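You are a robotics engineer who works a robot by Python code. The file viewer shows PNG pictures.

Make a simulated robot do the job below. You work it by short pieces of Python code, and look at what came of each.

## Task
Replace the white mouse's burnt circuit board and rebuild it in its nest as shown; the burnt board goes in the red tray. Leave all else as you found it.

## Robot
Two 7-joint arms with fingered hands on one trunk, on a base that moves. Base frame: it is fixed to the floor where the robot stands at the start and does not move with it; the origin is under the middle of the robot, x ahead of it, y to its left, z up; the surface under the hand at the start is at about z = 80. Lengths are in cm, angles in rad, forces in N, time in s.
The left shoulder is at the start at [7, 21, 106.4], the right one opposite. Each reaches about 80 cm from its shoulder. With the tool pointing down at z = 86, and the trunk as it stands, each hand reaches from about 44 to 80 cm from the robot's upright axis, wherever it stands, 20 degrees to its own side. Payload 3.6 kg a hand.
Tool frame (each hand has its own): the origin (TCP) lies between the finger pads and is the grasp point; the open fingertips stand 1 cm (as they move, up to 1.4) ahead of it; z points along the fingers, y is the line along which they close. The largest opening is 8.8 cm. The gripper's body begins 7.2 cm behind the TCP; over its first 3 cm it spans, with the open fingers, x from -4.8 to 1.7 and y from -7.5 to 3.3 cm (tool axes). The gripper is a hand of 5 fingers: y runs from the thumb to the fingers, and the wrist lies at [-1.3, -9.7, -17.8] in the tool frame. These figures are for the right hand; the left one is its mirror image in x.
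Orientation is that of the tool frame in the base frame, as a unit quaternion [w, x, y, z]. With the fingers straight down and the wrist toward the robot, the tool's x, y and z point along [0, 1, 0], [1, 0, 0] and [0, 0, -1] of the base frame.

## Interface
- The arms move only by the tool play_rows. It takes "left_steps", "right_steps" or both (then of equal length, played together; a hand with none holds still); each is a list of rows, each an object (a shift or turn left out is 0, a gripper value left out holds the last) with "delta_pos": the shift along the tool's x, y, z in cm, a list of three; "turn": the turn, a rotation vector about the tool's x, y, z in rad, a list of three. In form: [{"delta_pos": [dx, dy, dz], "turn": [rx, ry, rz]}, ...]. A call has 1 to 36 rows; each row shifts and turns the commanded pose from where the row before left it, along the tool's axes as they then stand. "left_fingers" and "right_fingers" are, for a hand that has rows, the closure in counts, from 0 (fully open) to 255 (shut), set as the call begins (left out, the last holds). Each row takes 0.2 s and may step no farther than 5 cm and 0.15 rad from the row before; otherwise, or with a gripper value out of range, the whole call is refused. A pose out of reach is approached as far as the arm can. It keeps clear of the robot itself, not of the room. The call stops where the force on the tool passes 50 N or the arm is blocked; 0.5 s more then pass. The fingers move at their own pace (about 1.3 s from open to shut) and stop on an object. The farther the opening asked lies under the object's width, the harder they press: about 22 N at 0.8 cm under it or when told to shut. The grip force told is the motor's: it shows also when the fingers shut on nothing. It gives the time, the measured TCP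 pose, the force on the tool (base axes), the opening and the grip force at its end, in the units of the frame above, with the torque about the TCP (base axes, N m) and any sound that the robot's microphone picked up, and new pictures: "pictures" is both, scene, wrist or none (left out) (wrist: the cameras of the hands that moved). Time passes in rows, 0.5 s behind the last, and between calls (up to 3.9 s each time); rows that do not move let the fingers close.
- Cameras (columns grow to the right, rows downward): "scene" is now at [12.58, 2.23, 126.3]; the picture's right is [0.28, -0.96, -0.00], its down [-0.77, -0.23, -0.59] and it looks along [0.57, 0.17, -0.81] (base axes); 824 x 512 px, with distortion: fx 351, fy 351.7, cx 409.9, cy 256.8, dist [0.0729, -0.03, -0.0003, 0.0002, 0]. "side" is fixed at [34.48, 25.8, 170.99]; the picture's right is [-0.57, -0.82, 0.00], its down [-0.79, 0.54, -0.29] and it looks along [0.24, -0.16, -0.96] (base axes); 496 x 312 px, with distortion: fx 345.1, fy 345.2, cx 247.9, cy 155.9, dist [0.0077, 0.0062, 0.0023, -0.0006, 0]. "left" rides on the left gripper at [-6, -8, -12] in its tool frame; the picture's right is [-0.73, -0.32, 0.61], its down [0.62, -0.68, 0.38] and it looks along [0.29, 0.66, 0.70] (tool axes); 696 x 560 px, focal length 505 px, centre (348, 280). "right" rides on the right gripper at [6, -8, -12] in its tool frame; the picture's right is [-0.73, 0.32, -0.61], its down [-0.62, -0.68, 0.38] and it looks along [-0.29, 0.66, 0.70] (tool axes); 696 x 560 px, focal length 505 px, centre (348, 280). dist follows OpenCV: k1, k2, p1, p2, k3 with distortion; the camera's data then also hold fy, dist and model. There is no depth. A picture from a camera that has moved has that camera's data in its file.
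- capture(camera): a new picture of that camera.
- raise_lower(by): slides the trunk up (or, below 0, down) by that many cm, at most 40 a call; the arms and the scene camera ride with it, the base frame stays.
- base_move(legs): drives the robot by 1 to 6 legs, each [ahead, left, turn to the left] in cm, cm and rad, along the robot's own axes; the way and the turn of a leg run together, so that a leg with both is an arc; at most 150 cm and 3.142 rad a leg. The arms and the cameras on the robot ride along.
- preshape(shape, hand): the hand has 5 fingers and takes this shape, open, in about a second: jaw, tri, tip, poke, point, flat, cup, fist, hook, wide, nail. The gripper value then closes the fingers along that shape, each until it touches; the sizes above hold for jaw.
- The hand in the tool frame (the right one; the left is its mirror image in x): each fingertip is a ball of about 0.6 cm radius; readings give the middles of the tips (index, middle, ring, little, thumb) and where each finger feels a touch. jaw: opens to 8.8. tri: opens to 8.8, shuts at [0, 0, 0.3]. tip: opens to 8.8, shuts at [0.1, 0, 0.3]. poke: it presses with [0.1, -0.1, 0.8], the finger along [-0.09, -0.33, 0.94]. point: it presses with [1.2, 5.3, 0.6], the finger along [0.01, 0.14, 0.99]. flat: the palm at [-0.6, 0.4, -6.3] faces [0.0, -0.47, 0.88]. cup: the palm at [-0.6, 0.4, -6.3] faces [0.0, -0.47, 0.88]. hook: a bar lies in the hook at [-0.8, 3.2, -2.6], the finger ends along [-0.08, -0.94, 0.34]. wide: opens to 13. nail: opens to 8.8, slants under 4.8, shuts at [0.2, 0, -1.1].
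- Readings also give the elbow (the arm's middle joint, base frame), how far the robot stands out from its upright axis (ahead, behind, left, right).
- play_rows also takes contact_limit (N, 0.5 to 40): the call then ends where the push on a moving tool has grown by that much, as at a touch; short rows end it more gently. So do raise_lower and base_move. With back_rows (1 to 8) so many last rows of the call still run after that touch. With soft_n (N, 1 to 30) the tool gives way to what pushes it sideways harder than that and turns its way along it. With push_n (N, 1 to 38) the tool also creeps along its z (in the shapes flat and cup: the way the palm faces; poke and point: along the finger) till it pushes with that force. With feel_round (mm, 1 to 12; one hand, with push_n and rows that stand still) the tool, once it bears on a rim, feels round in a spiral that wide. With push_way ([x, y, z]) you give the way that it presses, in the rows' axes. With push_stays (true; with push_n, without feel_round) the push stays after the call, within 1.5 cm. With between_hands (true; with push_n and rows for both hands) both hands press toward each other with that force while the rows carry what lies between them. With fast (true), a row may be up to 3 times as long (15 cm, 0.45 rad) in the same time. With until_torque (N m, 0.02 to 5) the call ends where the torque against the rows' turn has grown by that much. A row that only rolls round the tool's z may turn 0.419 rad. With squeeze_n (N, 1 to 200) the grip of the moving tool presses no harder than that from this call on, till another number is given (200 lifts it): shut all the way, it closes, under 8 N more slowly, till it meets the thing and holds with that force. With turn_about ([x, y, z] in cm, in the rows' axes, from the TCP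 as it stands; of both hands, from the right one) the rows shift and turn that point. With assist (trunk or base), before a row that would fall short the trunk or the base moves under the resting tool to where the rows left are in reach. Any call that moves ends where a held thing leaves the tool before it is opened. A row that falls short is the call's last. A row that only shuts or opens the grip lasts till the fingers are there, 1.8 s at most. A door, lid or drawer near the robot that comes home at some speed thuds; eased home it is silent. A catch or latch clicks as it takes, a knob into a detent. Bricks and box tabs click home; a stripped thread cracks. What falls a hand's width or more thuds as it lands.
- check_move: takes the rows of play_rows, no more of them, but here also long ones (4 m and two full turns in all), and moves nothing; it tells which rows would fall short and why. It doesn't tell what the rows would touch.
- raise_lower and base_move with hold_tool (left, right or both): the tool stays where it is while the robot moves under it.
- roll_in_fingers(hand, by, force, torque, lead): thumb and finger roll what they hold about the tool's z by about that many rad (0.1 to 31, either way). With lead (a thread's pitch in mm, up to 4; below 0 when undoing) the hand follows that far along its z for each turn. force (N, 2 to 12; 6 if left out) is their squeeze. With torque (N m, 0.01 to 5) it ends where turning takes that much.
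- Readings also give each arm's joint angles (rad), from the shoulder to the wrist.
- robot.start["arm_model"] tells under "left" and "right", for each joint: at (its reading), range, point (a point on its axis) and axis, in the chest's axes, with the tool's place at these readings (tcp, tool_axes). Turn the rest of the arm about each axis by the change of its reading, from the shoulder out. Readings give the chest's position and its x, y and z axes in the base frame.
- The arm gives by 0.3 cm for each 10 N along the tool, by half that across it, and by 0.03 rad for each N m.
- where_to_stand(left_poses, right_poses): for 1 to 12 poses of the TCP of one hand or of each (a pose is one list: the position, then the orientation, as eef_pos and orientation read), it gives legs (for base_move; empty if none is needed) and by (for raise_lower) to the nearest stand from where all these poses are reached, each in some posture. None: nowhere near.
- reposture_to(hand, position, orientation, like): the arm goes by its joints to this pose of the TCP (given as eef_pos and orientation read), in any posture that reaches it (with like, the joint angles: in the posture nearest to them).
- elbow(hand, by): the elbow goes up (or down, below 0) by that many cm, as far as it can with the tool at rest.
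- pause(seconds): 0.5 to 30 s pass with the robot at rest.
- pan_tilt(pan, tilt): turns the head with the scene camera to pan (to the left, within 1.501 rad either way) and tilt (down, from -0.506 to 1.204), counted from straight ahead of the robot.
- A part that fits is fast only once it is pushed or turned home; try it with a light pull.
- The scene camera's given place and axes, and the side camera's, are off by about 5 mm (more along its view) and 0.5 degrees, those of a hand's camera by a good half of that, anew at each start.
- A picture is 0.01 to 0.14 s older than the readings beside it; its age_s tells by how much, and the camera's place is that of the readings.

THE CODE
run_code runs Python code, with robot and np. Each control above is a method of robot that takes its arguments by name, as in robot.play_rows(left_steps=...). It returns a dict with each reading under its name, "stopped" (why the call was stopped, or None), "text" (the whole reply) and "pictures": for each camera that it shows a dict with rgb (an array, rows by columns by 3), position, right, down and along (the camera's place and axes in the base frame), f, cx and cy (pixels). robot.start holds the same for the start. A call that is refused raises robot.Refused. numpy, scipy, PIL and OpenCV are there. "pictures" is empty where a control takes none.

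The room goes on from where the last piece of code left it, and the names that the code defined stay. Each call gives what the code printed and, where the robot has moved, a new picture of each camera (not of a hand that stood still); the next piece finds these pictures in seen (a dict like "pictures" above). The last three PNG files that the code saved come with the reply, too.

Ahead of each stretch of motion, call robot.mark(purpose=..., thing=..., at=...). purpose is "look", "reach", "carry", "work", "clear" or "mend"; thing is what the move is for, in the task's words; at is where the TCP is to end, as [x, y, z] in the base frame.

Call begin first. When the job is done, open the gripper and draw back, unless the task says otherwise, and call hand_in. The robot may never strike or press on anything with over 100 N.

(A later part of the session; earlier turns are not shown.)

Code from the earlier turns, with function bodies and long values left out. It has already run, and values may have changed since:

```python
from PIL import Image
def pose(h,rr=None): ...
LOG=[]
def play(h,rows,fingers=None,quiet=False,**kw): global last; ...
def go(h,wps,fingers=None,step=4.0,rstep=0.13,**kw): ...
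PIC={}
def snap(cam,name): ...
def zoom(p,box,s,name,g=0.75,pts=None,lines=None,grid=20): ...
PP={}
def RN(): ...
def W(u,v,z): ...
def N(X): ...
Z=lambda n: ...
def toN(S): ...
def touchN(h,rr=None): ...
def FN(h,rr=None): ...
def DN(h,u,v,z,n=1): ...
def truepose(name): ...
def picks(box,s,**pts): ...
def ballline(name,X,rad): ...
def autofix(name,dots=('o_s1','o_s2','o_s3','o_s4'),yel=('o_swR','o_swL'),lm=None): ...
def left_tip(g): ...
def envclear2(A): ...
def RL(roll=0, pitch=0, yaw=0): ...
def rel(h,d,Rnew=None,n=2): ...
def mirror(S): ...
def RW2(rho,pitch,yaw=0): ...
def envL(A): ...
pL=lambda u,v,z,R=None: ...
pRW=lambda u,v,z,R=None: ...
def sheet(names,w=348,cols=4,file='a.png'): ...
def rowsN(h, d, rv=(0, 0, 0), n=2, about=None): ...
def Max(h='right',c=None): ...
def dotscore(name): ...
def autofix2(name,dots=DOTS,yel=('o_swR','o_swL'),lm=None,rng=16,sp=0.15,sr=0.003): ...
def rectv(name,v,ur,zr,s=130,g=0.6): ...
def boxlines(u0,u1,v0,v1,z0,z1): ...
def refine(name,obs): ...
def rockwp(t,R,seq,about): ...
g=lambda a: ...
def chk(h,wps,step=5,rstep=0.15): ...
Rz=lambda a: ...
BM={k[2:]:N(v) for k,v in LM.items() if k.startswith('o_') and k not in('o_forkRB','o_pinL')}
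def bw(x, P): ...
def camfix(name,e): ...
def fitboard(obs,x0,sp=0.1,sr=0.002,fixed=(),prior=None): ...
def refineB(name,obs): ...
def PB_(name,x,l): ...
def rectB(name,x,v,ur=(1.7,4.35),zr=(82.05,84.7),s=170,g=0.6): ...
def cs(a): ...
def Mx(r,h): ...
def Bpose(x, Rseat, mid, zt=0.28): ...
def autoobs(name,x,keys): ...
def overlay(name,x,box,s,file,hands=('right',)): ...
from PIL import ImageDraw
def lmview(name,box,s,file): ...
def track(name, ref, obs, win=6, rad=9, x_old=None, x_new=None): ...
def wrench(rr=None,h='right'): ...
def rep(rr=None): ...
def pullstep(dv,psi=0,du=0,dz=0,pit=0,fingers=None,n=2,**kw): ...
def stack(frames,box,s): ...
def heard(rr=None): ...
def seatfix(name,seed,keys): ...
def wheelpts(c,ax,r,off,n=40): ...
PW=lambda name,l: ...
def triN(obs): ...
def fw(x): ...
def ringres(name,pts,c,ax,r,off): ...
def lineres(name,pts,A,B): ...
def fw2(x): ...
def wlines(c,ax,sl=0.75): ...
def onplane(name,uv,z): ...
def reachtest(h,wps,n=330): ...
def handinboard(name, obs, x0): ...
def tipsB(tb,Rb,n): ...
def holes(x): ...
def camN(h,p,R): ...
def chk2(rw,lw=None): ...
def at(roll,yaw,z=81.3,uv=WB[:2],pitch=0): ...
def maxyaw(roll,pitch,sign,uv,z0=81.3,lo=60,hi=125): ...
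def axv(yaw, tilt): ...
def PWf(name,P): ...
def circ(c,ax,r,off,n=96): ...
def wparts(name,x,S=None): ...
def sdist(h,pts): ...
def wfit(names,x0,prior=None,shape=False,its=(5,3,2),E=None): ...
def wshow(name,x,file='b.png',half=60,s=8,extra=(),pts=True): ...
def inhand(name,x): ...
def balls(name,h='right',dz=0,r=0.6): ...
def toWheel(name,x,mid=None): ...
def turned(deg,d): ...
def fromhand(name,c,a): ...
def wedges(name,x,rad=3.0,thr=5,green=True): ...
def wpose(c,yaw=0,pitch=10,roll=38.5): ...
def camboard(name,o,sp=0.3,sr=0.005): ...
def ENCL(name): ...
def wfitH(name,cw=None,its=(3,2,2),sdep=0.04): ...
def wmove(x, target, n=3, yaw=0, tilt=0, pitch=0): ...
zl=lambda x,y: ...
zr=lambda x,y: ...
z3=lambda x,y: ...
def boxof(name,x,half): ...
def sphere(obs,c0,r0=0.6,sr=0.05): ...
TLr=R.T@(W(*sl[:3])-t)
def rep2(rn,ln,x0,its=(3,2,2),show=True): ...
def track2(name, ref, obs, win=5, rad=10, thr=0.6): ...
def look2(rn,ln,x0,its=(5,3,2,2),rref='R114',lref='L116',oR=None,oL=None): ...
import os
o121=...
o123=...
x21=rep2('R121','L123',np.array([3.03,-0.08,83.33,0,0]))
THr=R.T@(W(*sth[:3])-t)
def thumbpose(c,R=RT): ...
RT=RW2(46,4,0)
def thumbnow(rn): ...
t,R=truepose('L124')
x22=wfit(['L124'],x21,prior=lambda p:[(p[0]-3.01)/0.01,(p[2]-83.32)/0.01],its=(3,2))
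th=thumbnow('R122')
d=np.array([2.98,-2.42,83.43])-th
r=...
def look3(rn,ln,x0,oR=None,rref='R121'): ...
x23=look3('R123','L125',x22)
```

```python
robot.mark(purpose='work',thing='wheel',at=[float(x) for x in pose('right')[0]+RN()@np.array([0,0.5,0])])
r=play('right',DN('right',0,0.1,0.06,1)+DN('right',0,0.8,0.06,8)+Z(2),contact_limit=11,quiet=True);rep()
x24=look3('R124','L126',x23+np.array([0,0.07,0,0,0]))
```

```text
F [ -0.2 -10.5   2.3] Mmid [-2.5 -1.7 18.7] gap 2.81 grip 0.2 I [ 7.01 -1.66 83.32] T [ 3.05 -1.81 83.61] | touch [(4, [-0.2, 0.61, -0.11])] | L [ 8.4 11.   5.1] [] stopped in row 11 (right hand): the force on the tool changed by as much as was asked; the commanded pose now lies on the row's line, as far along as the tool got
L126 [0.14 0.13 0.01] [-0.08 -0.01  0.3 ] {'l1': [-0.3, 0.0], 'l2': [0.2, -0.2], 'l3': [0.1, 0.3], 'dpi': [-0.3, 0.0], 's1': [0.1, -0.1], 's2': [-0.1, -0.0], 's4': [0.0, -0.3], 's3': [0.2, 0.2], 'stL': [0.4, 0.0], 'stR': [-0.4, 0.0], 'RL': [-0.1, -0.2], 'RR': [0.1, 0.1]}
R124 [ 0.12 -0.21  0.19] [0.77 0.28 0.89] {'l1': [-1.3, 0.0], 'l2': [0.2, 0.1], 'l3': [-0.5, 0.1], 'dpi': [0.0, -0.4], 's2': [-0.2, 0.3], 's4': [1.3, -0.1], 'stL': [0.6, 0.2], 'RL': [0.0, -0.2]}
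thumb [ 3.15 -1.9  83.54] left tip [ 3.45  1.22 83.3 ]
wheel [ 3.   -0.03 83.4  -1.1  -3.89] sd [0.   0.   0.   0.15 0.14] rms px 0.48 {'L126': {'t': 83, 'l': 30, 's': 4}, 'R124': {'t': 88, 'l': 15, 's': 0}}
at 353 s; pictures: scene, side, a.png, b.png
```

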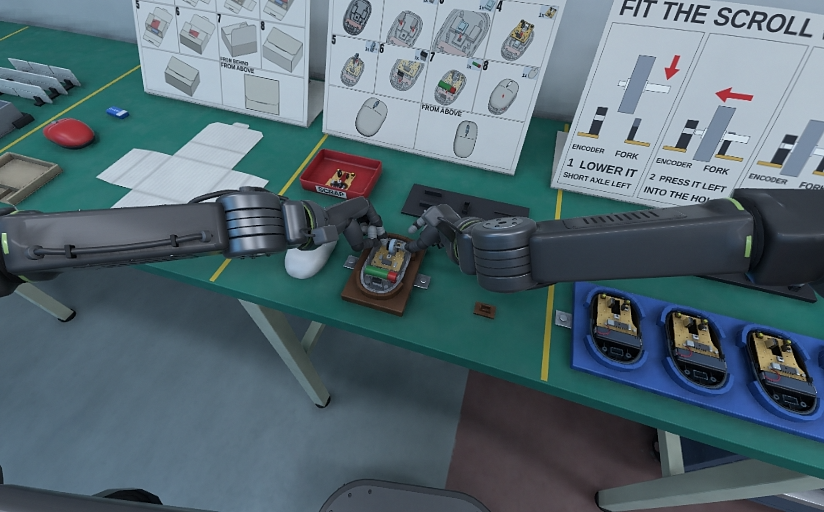

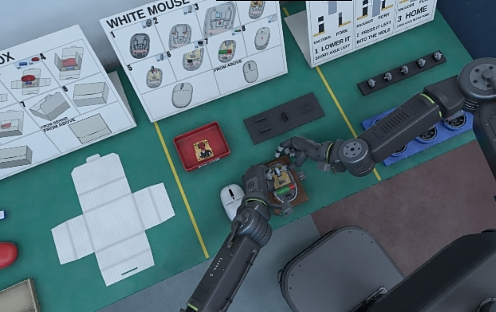

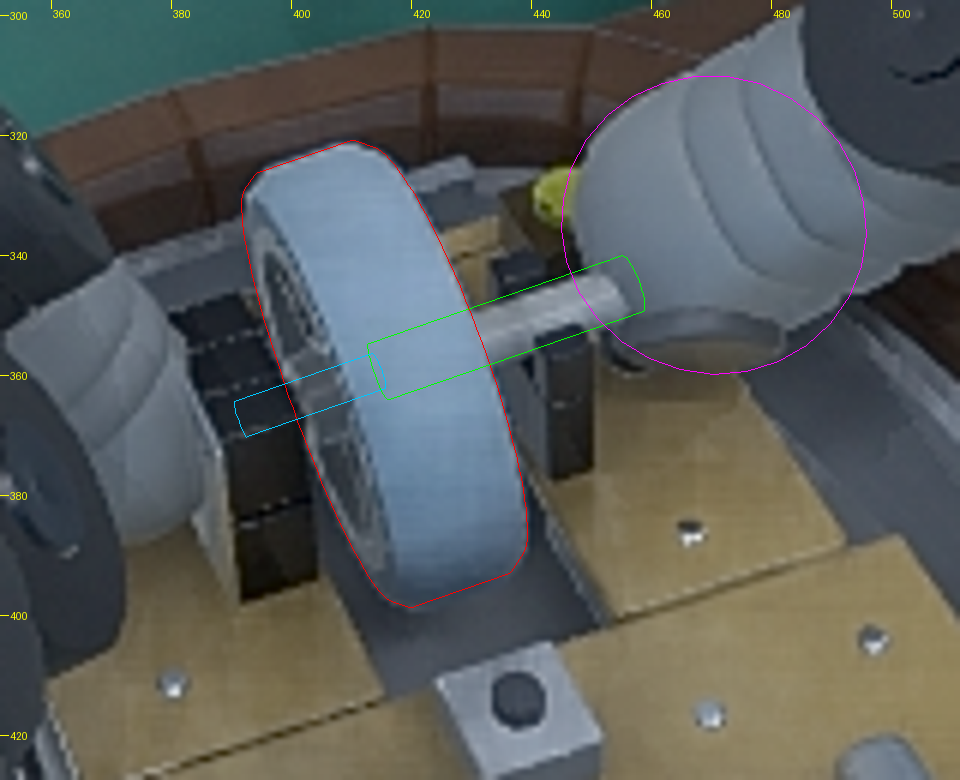

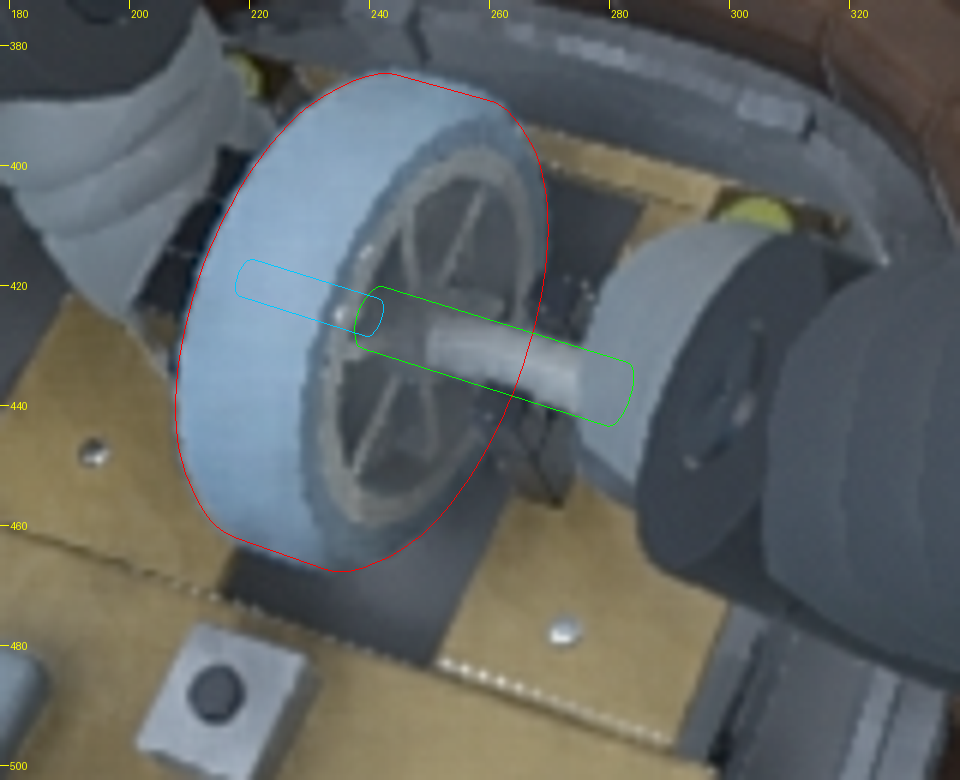

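```python
Rr=DN('right',-0.08,0.1,-0.2,2)+DN('right',0,0.6,-0.08,6)+Z(2)
L=DN('left',0,-0.05,0,2)+DN('left',0,-0.3,-0.05,6)+Z(2)
last=robot.play_rows(left_steps=L,right_steps=Rr,contact_limit=12);LOG.append(last);rep()
x25=look3('R125','L127',x24+np.array([0,0.04,-0.05,0,2]))
```

```text
F [ 1.1 -7.4 -0.3] Mmid [-0.1 -1.1 15.4] gap 2.65 grip 0.0 I [ 7.14 -1.73 83.28] T [ 3.27 -1.58 83.79] | touch [(4, [-0.2, 0.5, -0.23])] | L [5.9 6.  0.7] [] stopped in row 9 (right hand): the force on the tool changed by as much as was asked; the commanded pose now lies on the row's line, as far along as the tool got
L127 [0.26 0.08 0.1 ] [ 0.36  0.03 -0.91] {'l1': [-0.5, -0.1], 'l2': [0.1, -0.4], 'l3': [0.4, 0.2], 'dpi': [-0.1, -0.1], 's1': [0.1, 0.4], 's2': [-0.2, 0.1], 's4': [0.1, -0.1], 'RR': [0.0, 0.0]}
R125 [ 0.35 -0.07  0.04] [ 0.65  0.15 -0.05] {'l1': [-0.8, -0.2], 'l2': [-0.0, 0.2], 'l3': [-0.2, -0.0], 'dpi': [0.4, -0.0], 'stL': [0.9, 0.3], 'RL': [-0.1, -0.1]}
thumb [ 3.16 -2.12 83.43] left tip [ 3.71  1.23 83.28]
wheel [ 2.99 -0.02 83.43 -1.12 -4.26] sd [0.   0.   0.   0.15 0.13] rms px 0.62 {'L127': {'t': 86, 'l': 37, 's': 4}, 'R125': {'t': 92, 'l': 14, 's': 0}}
at 355 s; pictures: scene, side, a.png, b.png
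```

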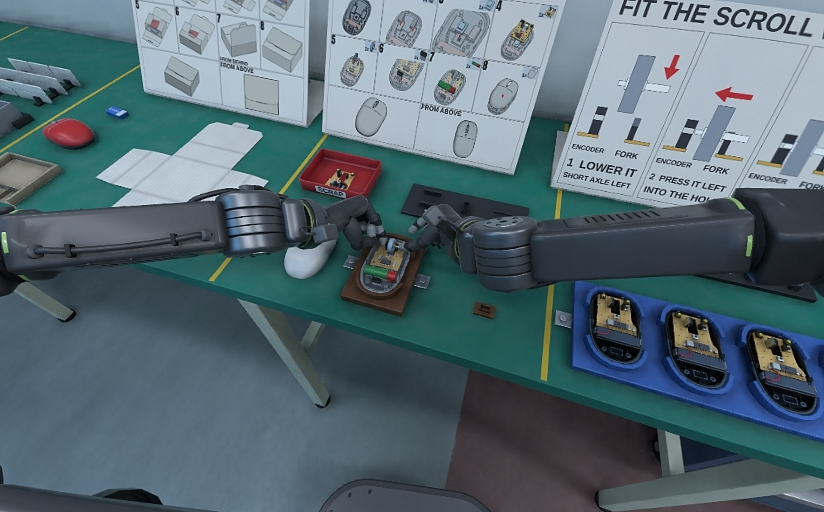

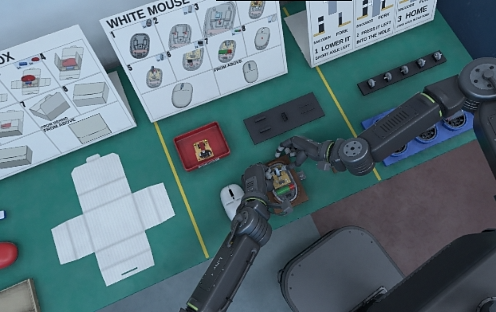

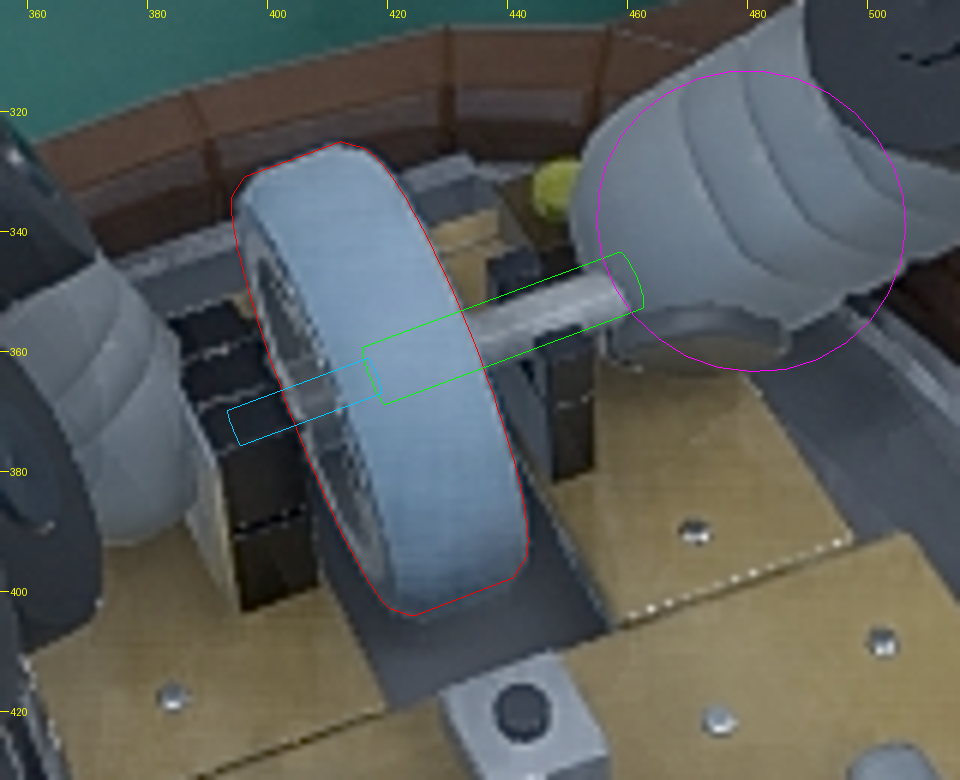

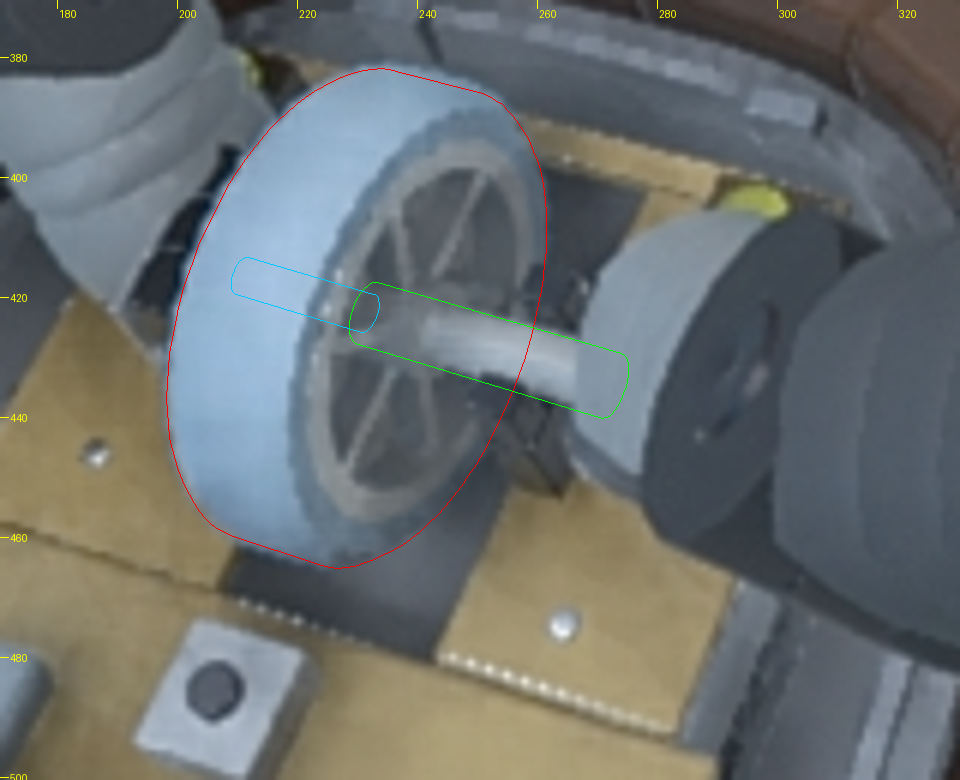

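```python
print(last['text'])
snap('scene','S20')
zoom(PIC['S20'],(545,0,824,230),3.6,'a.png',grid=0)
ims=[]
for n,c,h in[('L115',(409,356),16),('L116',(399,361),16),('L117',(401,364),16),('R112',(243,371),16),('R104',(338,390),14),('R109',(302,374),14)]:
    zoom(PIC[n],(c[0]-h,c[1]-h,c[0]+h,c[1]+h),330/(2*h),'t.png',grid=0);ims.append(Image.open('t.png').copy())
M=Image.new('RGB',(990,660))
for i,im in enumerate(ims): M.paste(im,((i%3)*330,(i//3)*330))
M.save('b.png');os.remove('t.png')
```

```text
t: 355.1
left_eef_pos: [48.48, 8.76, 83.44]
left_orientation: [0.25, 0.74, 0.597, -0.184]
left_contact_force: [6.9, 4.8, 0.7]
left_wrist_torque: [0.0, -0.06, 0.0]
left_finger_gap: 0.0
left_gripper_force: 0.1
left_shape: poke
left_fingertips: [[-0.27, -0.41, 0.05], [0.79, -0.29, -3.87], [2.07, -0.67, -4.58], [3.26, -0.71, -5.15], [-0.48, -0.22, -3.33]]
left_touch: [[-0.35, -0.31, 0.54], -, -, -, -]
left_joint angles: [1.288, 1.065, -1.63, 2.164, 0.635, -0.539, 1.545]
left_elbow: [23.79, 46.45, 101.39]
right_eef_pos: [49.27, 4.79, 83.61]
right_orientation: [-0.275, 0.715, 0.581, 0.276]
right_contact_force: [-0.3, -7.5, -0.3]
right_wrist_torque: [-0.01, -0.01, 0.15]
right_finger_gap: 2.65
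right_gripper_force: 0.0
right_shape: tip
right_fingertips: [[0.04, 1.95, 0.31], [-0.72, -0.3, -4.01], [-2.11, -0.69, -4.58], [-3.07, -0.73, -5.16], [0.35, -1.94, 0.3]]
right_touch: [-, -, -, -, [0.52, -2.12, 0.83]]
right_joint angles: [1.548, 0.548, -1.915, 2.073, -2.749, 0.892, -0.599]
right_elbow: [34.42, -34.98, 104.98]
left joints allow a turn about the tool's z of: [6.283, -2.967]
right joints allow a turn about the tool's z of: [6.283, -0.175]
trunk travel left (down, up): [-60.3, 33.7]
robot x, y, heading: [0.19, -0.09, -0.001]
stands out: [53.2, 26.7, 52.8, 41.5]
chest position: [0.44, -0.11, 106.64]
chest axes: [[1.0, -0.0001, -0.0039], [0.0001, 1.0, 0.0001], [0.0039, -0.0001, 1.0]]
head pan, tilt: [0.122, 0.92]
stopped in row 9 (right hand): the force on the tool changed by as much as was asked; the commanded pose now lies on the row's line, as far along as the tool got
at 355 s; pictures: a.png, b.png
```

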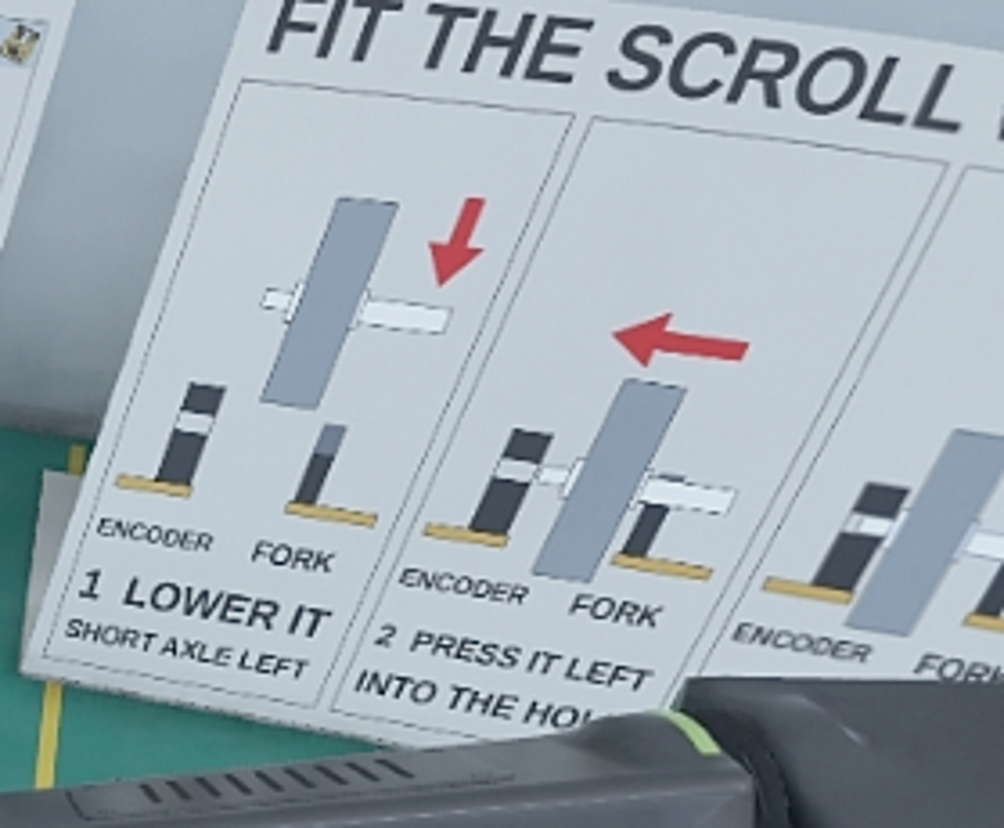

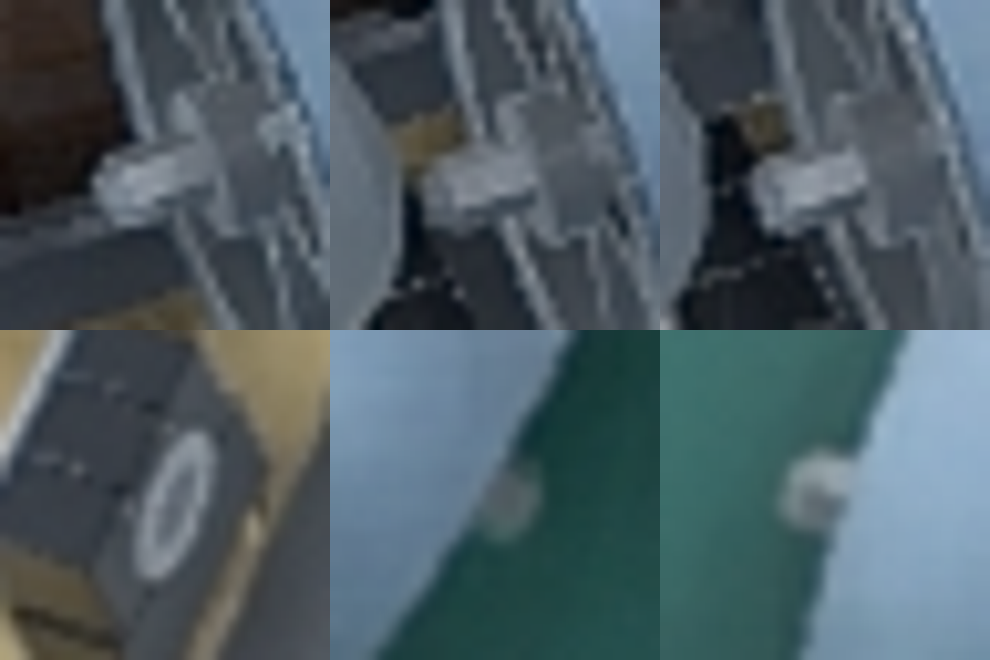

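```python
M=Image.new('RGB',(1200,900))
for i,n in enumerate(['R123','R124','R125']):
    zoom(PIC[n],(170,330,420,530),2.4,'t.png',grid=40);M.paste(Image.open('t.png').copy().crop((0,0,600,450)),((i%2)*600,(i//2)*450))
M.save('a.png')
M=Image.new('RGB',(1200,900))
for i,n in enumerate(['L125','L126','L127']):
    zoom(PIC[n],(310,250,560,450),2.4,'t.png',grid=40);M.paste(Image.open('t.png').copy().crop((0,0,600,450)),((i%2)*600,(i//2)*450))
M.save('b.png');os.remove('t.png')
for l in LOG[-4:]: print(l['t'],N(pose('right',l)[0]).round(2),l['right_fingertips'][4],FN('right',l).round(1),'|',N(pose('left',l)[0]).round(2),l['left_fingertips'][0],FN('left',l).round(1),l['chest position'])
```

```text
347.1 [ 5.01 -2.74 84.47] [0.03, -1.96, 0.23] [ 0.  -0.7 -0.5] | [ 3.39  1.74 83.28] [-0.18, -0.11, 0.11] [8.  7.5 6.2] [0.39, 0.12, 106.6]
349.7 [ 5.03 -2.21 83.49] [-0.11, -2.03, 0.3] [-0.2 -2.2  1.6] | [ 3.38  1.74 83.28] [-0.18, -0.11, 0.11] [8.4 8.7 5.3] [0.36, 0.09, 106.6]
352.8 [ 5.08 -1.93 83.64] [-0.02, -2.02, 0.22] [ -0.2 -10.5   2.3] | [ 3.39  1.74 83.27] [-0.18, -0.11, 0.11] [ 8.4 11.   5.1] [0.27, 0.09, 106.65]
355.1 [ 5.21 -2.01 83.61] [0.35, -1.94, 0.3] [ 1.1 -7.4 -0.3] | [ 3.69  1.74 83.44] [-0.27, -0.41, 0.05] [5.9 6.  0.7] [0.44, -0.11, 106.64]
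at 355 s; pictures: a.png, b.png
```

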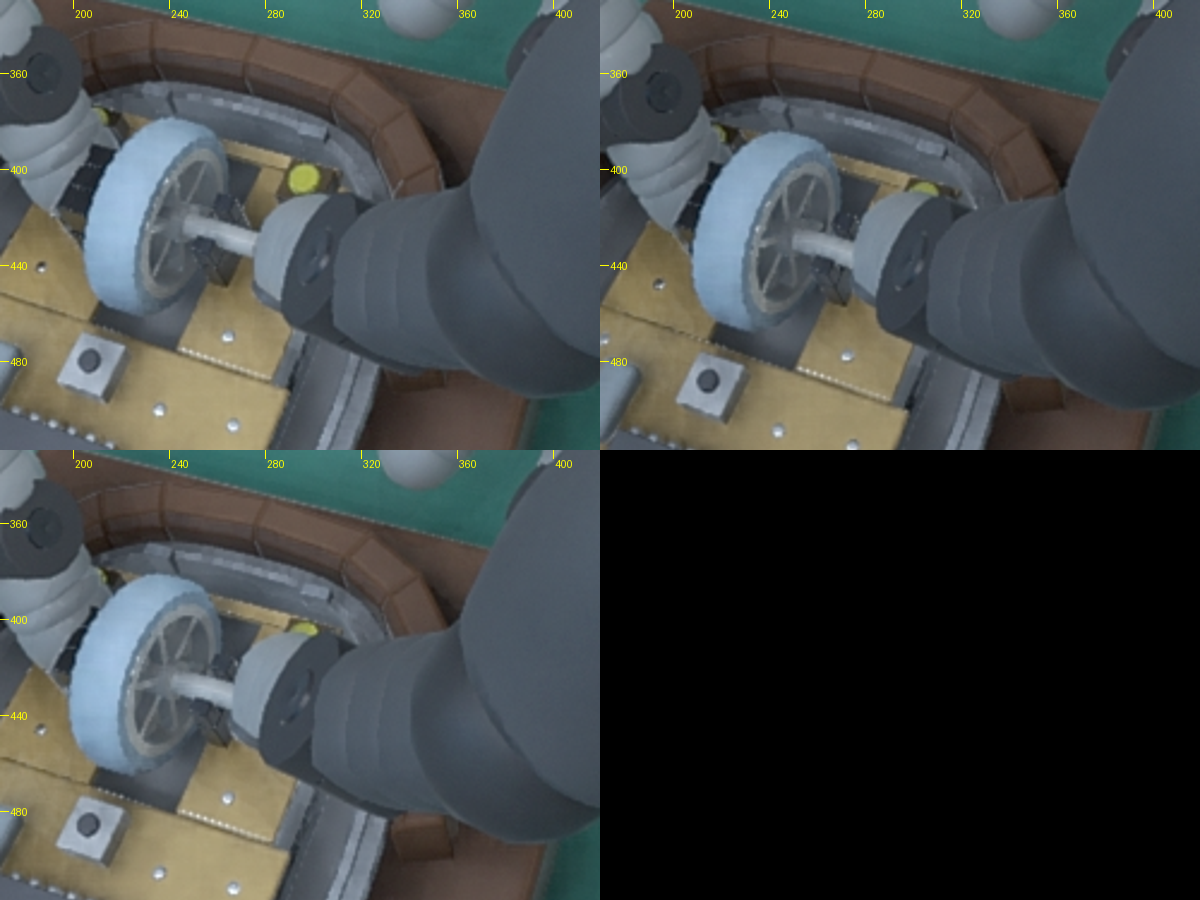

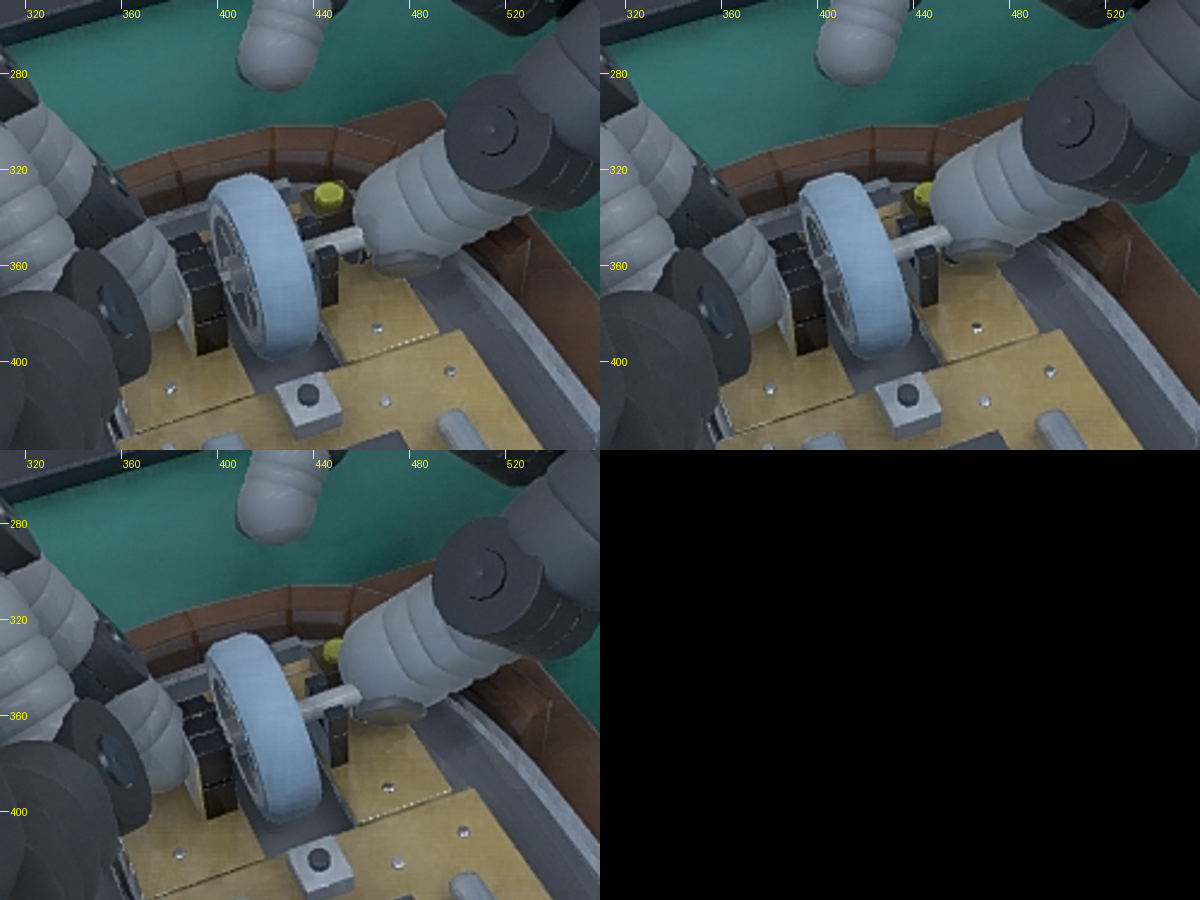

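```python
last=robot.pause(seconds=0.5);LOG.append(last);rep();print(last['right_fingertips'][4],last['left_fingertips'][0],touchN('left'))
x26=look3('R126','L128',x25)
```

```text
F [ 0.9 -6.9 -0.3] Mmid [-1.6 -2.3 13. ] gap 2.79 grip 0.0 I [ 7.14 -1.7  83.29] T [ 3.16 -1.71 83.65] | touch [(4, [-0.21, 0.61, -0.03])] | L [5.7 4.7 1. ] [] None
[0.12, -2.04, 0.29] [-0.27, -0.41, 0.05] [(0, [3.49, 1.1, 83.26], [0.21, -0.39, -0.23])]
L128 [0.27 0.06 0.09] [ 0.46  0.12 -0.78] {'l1': [-0.3, 0.0], 'l2': [0.2, -0.3], 'l3': [0.2, 0.3], 'dpi': [-0.2, -0.4], 's1': [0.4, 0.2], 's2': [-0.2, -0.1], 's4': [0.1, -0.2], 'stR': [-0.3, 0.2], 'RR': [0.1, 0.1]}
R126 [ 0.41 -0.11  0.06] [ 0.8   0.29 -0.12] {'l1': [-1.1, 0.2], 'l2': [-0.0, 0.1], 'l3': [-0.2, -0.4], 'dpi': [-0.1, -0.1], 's4': [1.6, -0.0], 'stL': [0.9, 0.2], 'RL': [-0.0, -0.2]}
thumb [ 3.16 -2.1  83.44] left tip [ 3.7   1.24 83.29]
wheel [ 3.   -0.02 83.42 -1.07 -4.99] sd [0.   0.   0.   0.15 0.13] rms px 0.54 {'L128': {'t': 86, 'l': 39, 's': 5}, 'R126': {'t': 90, 'l': 12, 's': 0}}
at 356 s; pictures: scene, side, a.png, b.png
```

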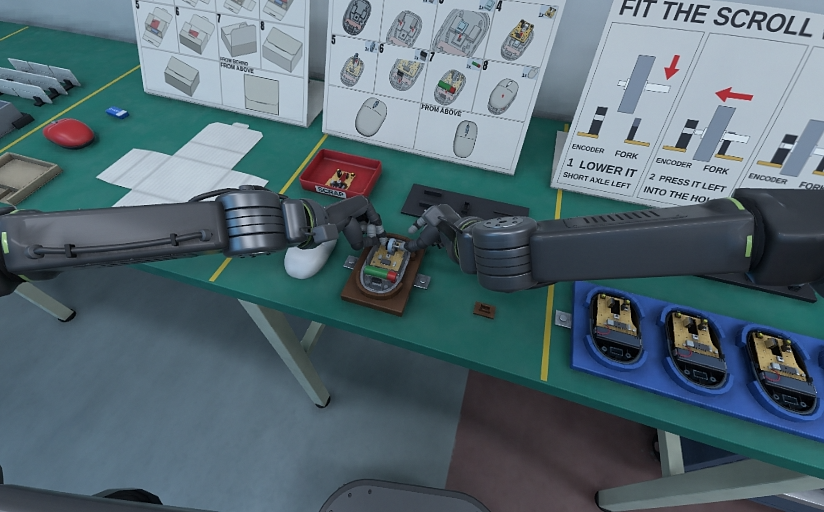

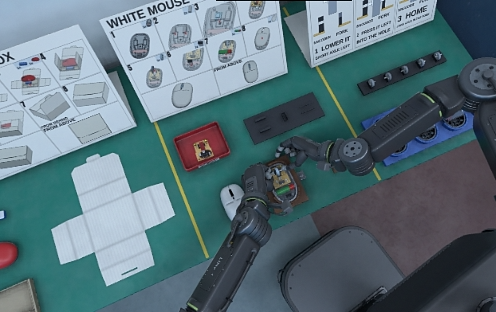

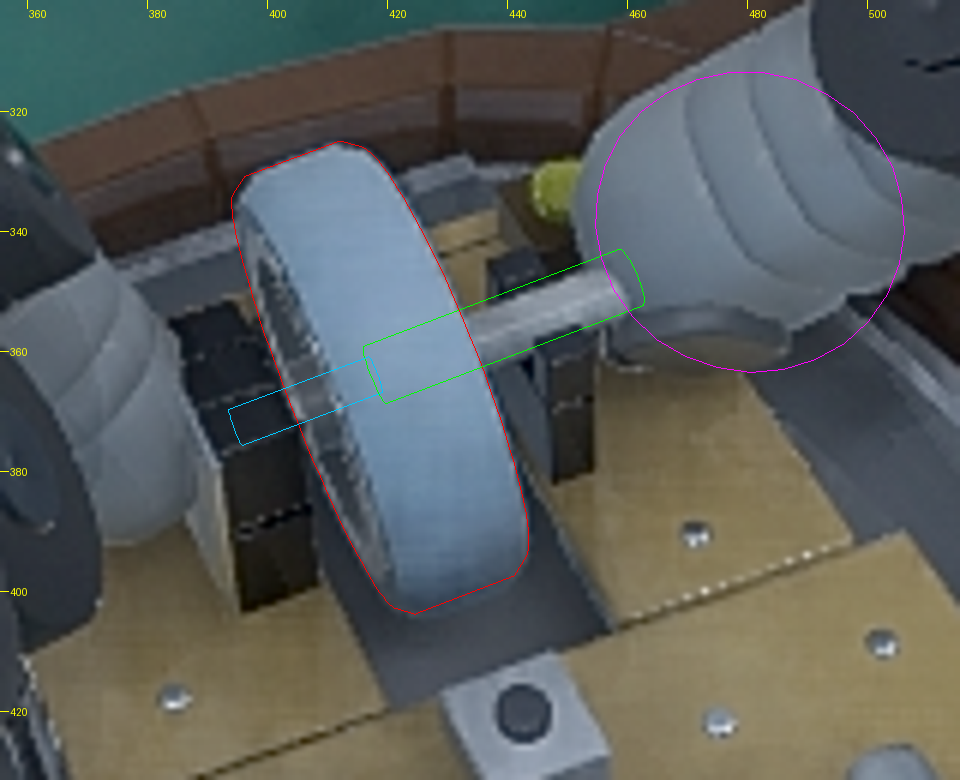

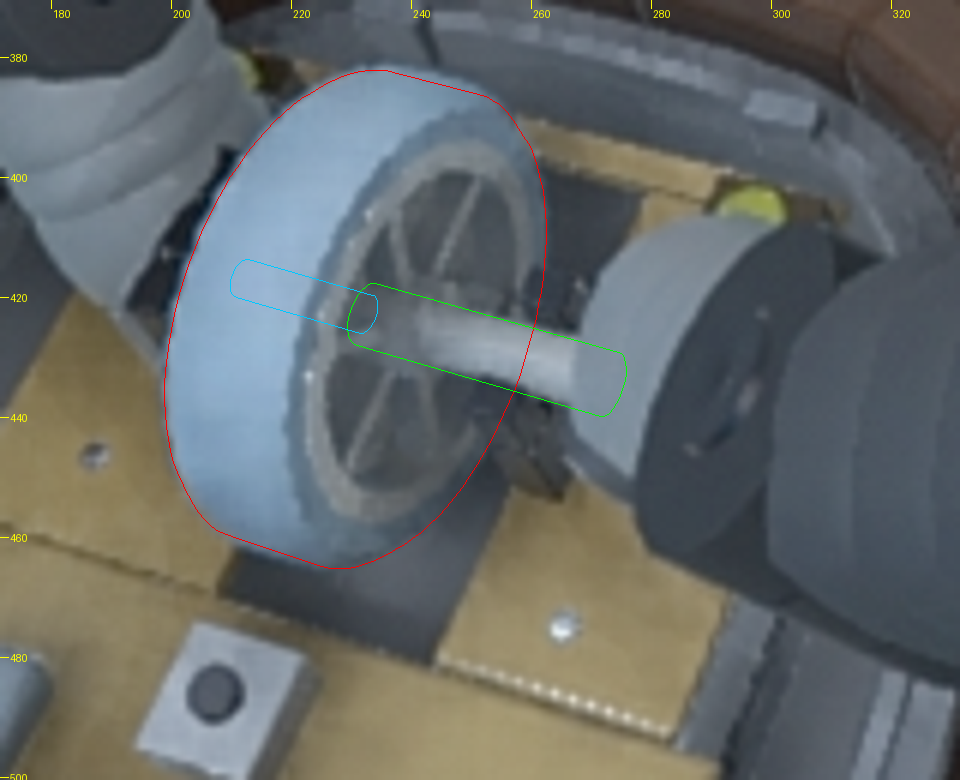

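```python
o36=picks((333,283),5.6,swR=(478,177),l1=(324,647),l2=(378,763),l3=(425,855),dpi=(615,568),s1=(669,410),s2=(746,539),s4=(839,450))
names=['L%d'%i for i in range(69,89) if 'L%d'%i in PIC]
def logfor(n):
    p=PIC[n]['right_pose'][0];b=min(LOG,key=lambda l:np.linalg.norm(np.array(l.get('right_eef_pos',[0,0,0]))-p)+np.linalg.norm(np.array(l.get('left_eef_pos',[0,0,0]))-PIC[n]['left_pose'][0]));return b
M=Image.new('RGB',(5*240,4*240))
for i,n in enumerate(names):
    if n not in PP: PP[n]=np.array([0.15,0.15,0,0,0,0.])
    l=logfor(n);uv=PWf(n,[(2.8,-0.1,83.3)])[0]
    zoom(PIC[n],(int(uv[0])-60,int(uv[1])-60,int(uv[0])+60,int(uv[1])+60),2,'t.png',grid=0);im=Image.open('t.png').copy()
    ImageDraw.Draw(im).text((3,3),'%s t%.0f F%s'%(n,l['t'],FN('right',l).round(0)),fill=(255,255,0));M.paste(im,((i%5)*240,(i//5)*240))
M.save('a.png');os.remove('t.png')
for l in LOG:
    if 'right_contact_force' in l and np.linalg.norm(l['right_contact_force'])>9 and l['t']<300: print(l['t'],FN('right',l).round(1),FN('left',l).round(1),l['right_finger_gap'],N(pose('right',l)[0]).round(2))
```

```text
32.2 [  1. -16.   2.] [-0.5  3.7  0.7] 0.0 [ 1.61 -3.84 82.17]
34.8 [ -5.8 -14.    8.2] [-1.9  6.2  1. ] 0.0 [ 1.31 -2.94 82.38]
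54.7 [ 0.8 -8.4 -4.7] [-0.2  0.7  2.8] 0.0 [ 1.22 -3.84 82.9 ]
57.3 [  6.2 -18.7   0.6] [-1.5  2.   3.6] 0.0 [ 1.47 -3.43 82.43]
135.1 [ 1.7 16.8  4.3] [-1.4 -3.5 12.5] 1.23 [ 2.96  0.39 83.95]
136.6 [ 2.1 21.   5.7] [1.2 2.3 8. ] 1.0 [ 2.97  0.26 83.89]
141.2 [ 1.5 24.3  4.1] [-1.9  2.6 12.4] 0.98 [ 2.76 -0.04 83.8 ]
143.2 [ 0.8 34.5  4.9] [ 0.3  0.7 10.8] 0.81 [ 2.72 -0.   83.79]
144.3 [-2.2 19.8  4.1] [ 2.2  4.2 12.6] 0.74 [ 2.89 -0.03 83.93]
145.4 [-1.9 18.3  4. ] [ 3.2  2.8 16.6] 0.74 [ 2.88 -0.02 83.94]
146.6 [-1.7 17.3 -5.6] [ 2.5  2.3 20.3] 0.73 [ 2.91  0.02 83.94]
147.6 [3.9 0.8 8.3] [ 4.2  5.2 19.9] 0.58 [ 3.06  0.35 84.34]
159.2 [ 0.8 10.8  3.3] [2.1 2.  8.7] 1.51 [ 3.1   0.43 83.59]
161.8 [ 0.7 18.7  3.9] [ 3.   0.1 11. ] 0.82 [ 3.13  0.11 83.62]
166.6 [  5.  -10.3   9.3] [-7.9 10.9 12.6] 1.39 [ 3.05  0.34 83.83]
208.9 [2.  9.7 5.2] [-5.5 -1.9 14.3] 1.3 [ 3.32 -0.32 83.81]
216.1 [ 1.2 10.1  4.5] [-6.2 -2.  13.7] 0.95 [ 3.12  0.54 83.89]
217.2 [ 0.7 21.4  4.1] [-6.4 -4.4 14.7] 0.9 [ 3.    0.28 83.78]
218.7 [-2.2 26.9  5.6] [-6.6 -4.7 14.9] 0.91 [ 2.99 -0.05 83.53]
219.8 [-4.8 29.2  9.7] [-6.1 -5.4 14.3] 0.9 [ 2.83 -0.21 83.5 ]
227.5 [ 0.8 12.1  0.7] [-6.4 -3.  14.1] 1.56 [ 3.14  0.58 83.48]
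228.4 [-0.3 19.9  2. ] [-7.1 -4.3 14.5] 1.52 [ 2.99  0.27 83.5 ]
229.4 [-0.9 28.3  3.8] [-6.6 -5.3 14.9] 1.52 [ 3.01  0.04 83.38]
230.2 [-2.2 32.1  4.3] [-7.3 -4.6 14.6] 1.3 [ 2.82 -0.55 83.19]
at 356 s; pictures: a.png
```

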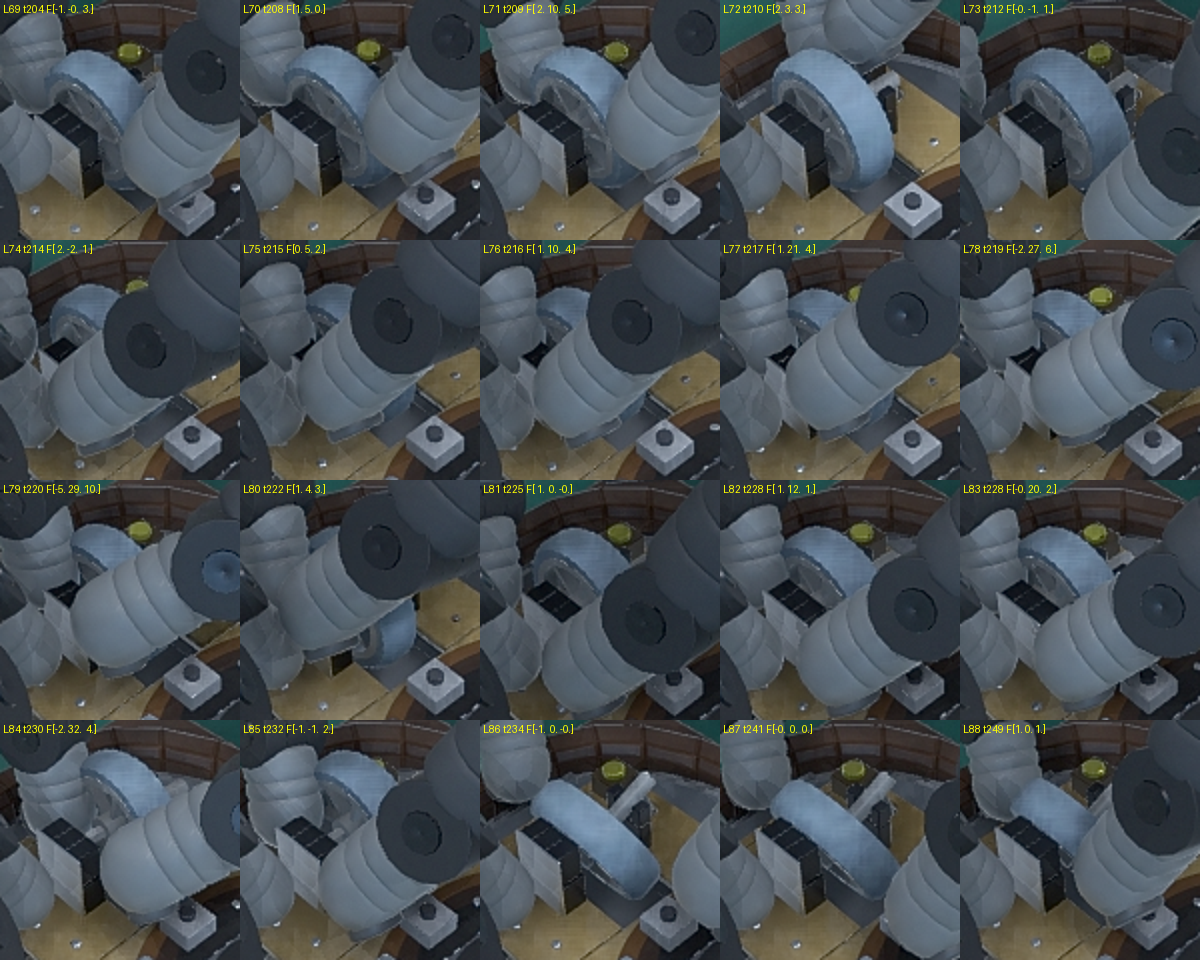

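```python
robot.mark(purpose='mend',thing='wheel',at=[float(x) for x in pose('right')[0]+RN()@np.array([-0.28,-0.4,0])])
Rr=DN('right',0,-0.25,-0.08,2)+DN('right',-0.1,-0.3,0.04,2)+DN('right',-0.2,0,0.04,2)
L=DN('left',0,0,-0.25,4)+Z(2)
last=robot.play_rows(left_steps=L,right_steps=Rr);LOG.append(last);rep();print(last['right_fingertips'][4],last['left_fingertips'][0],touchN('left'))
x27=look3('R127','L129',np.array([3.01,-0.08,83.34,-1,-1]))
```

```text
F [ 0.2 -0.2  0.1] Mmid [-0.4 -3.1 -1. ] gap 2.88 grip 0.0 I [ 6.73 -1.92 83.1 ] T [ 2.62 -2.08 83.4 ] | touch [] | L [4.9 0.6 4.9] [] None
[-0.04, -2.17, 0.22] [-0.14, -0.26, 0.11] [(0, [3.58, 1.36, 82.83], [0.27, -0.28, -0.33])]
L129 [ 0.17  0.26 -0.07] [-0.29  0.29  0.26] {'swR': [-0.1, 0.2], 'l1': [-0.6, -0.2], 'l2': [0.1, -0.2], 'l3': [0.3, 0.2], 'dpi': [-0.3, -0.1], 's1': [0.3, -0.0], 's2': [-0.1, -0.1], 's4': [0.1, -0.2], 's3': [0.2, 0.3], 'stL': [0.4, 0.1], 'stR': [-0.5, -0.2], 'RL': [-0.1, -0.0], 'RR': [-0.0, 0.2]}
R127 [ 0.02  0.02 -0.09] [-0.21  0.32  1.29] {'l1': [-0.4, -0.6], 'l2': [-0.1, 0.1], 'l3': [-0.1, -0.1], 'dpi': [-0.1, 0.2], 's2': [-0.1, 0.6], 's4': [1.5, -0.3], 'stL': [0.7, 0.4], 'RL': [0.1, -0.1]}
thumb [ 2.79 -2.14 83.46] left tip [ 3.59  1.28 83.24]
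wheel [ 3.01 -0.12 83.33  0.1  -1.25] sd [0.   0.   0.   0.17 0.15] rms px 0.6 {'L129': {'t': 80, 'l': 41, 's': 6}, 'R127': {'t': 83, 'l': 19, 's': 0}}
at 358 s; pictures: scene, right, side, a.png, b.png
```

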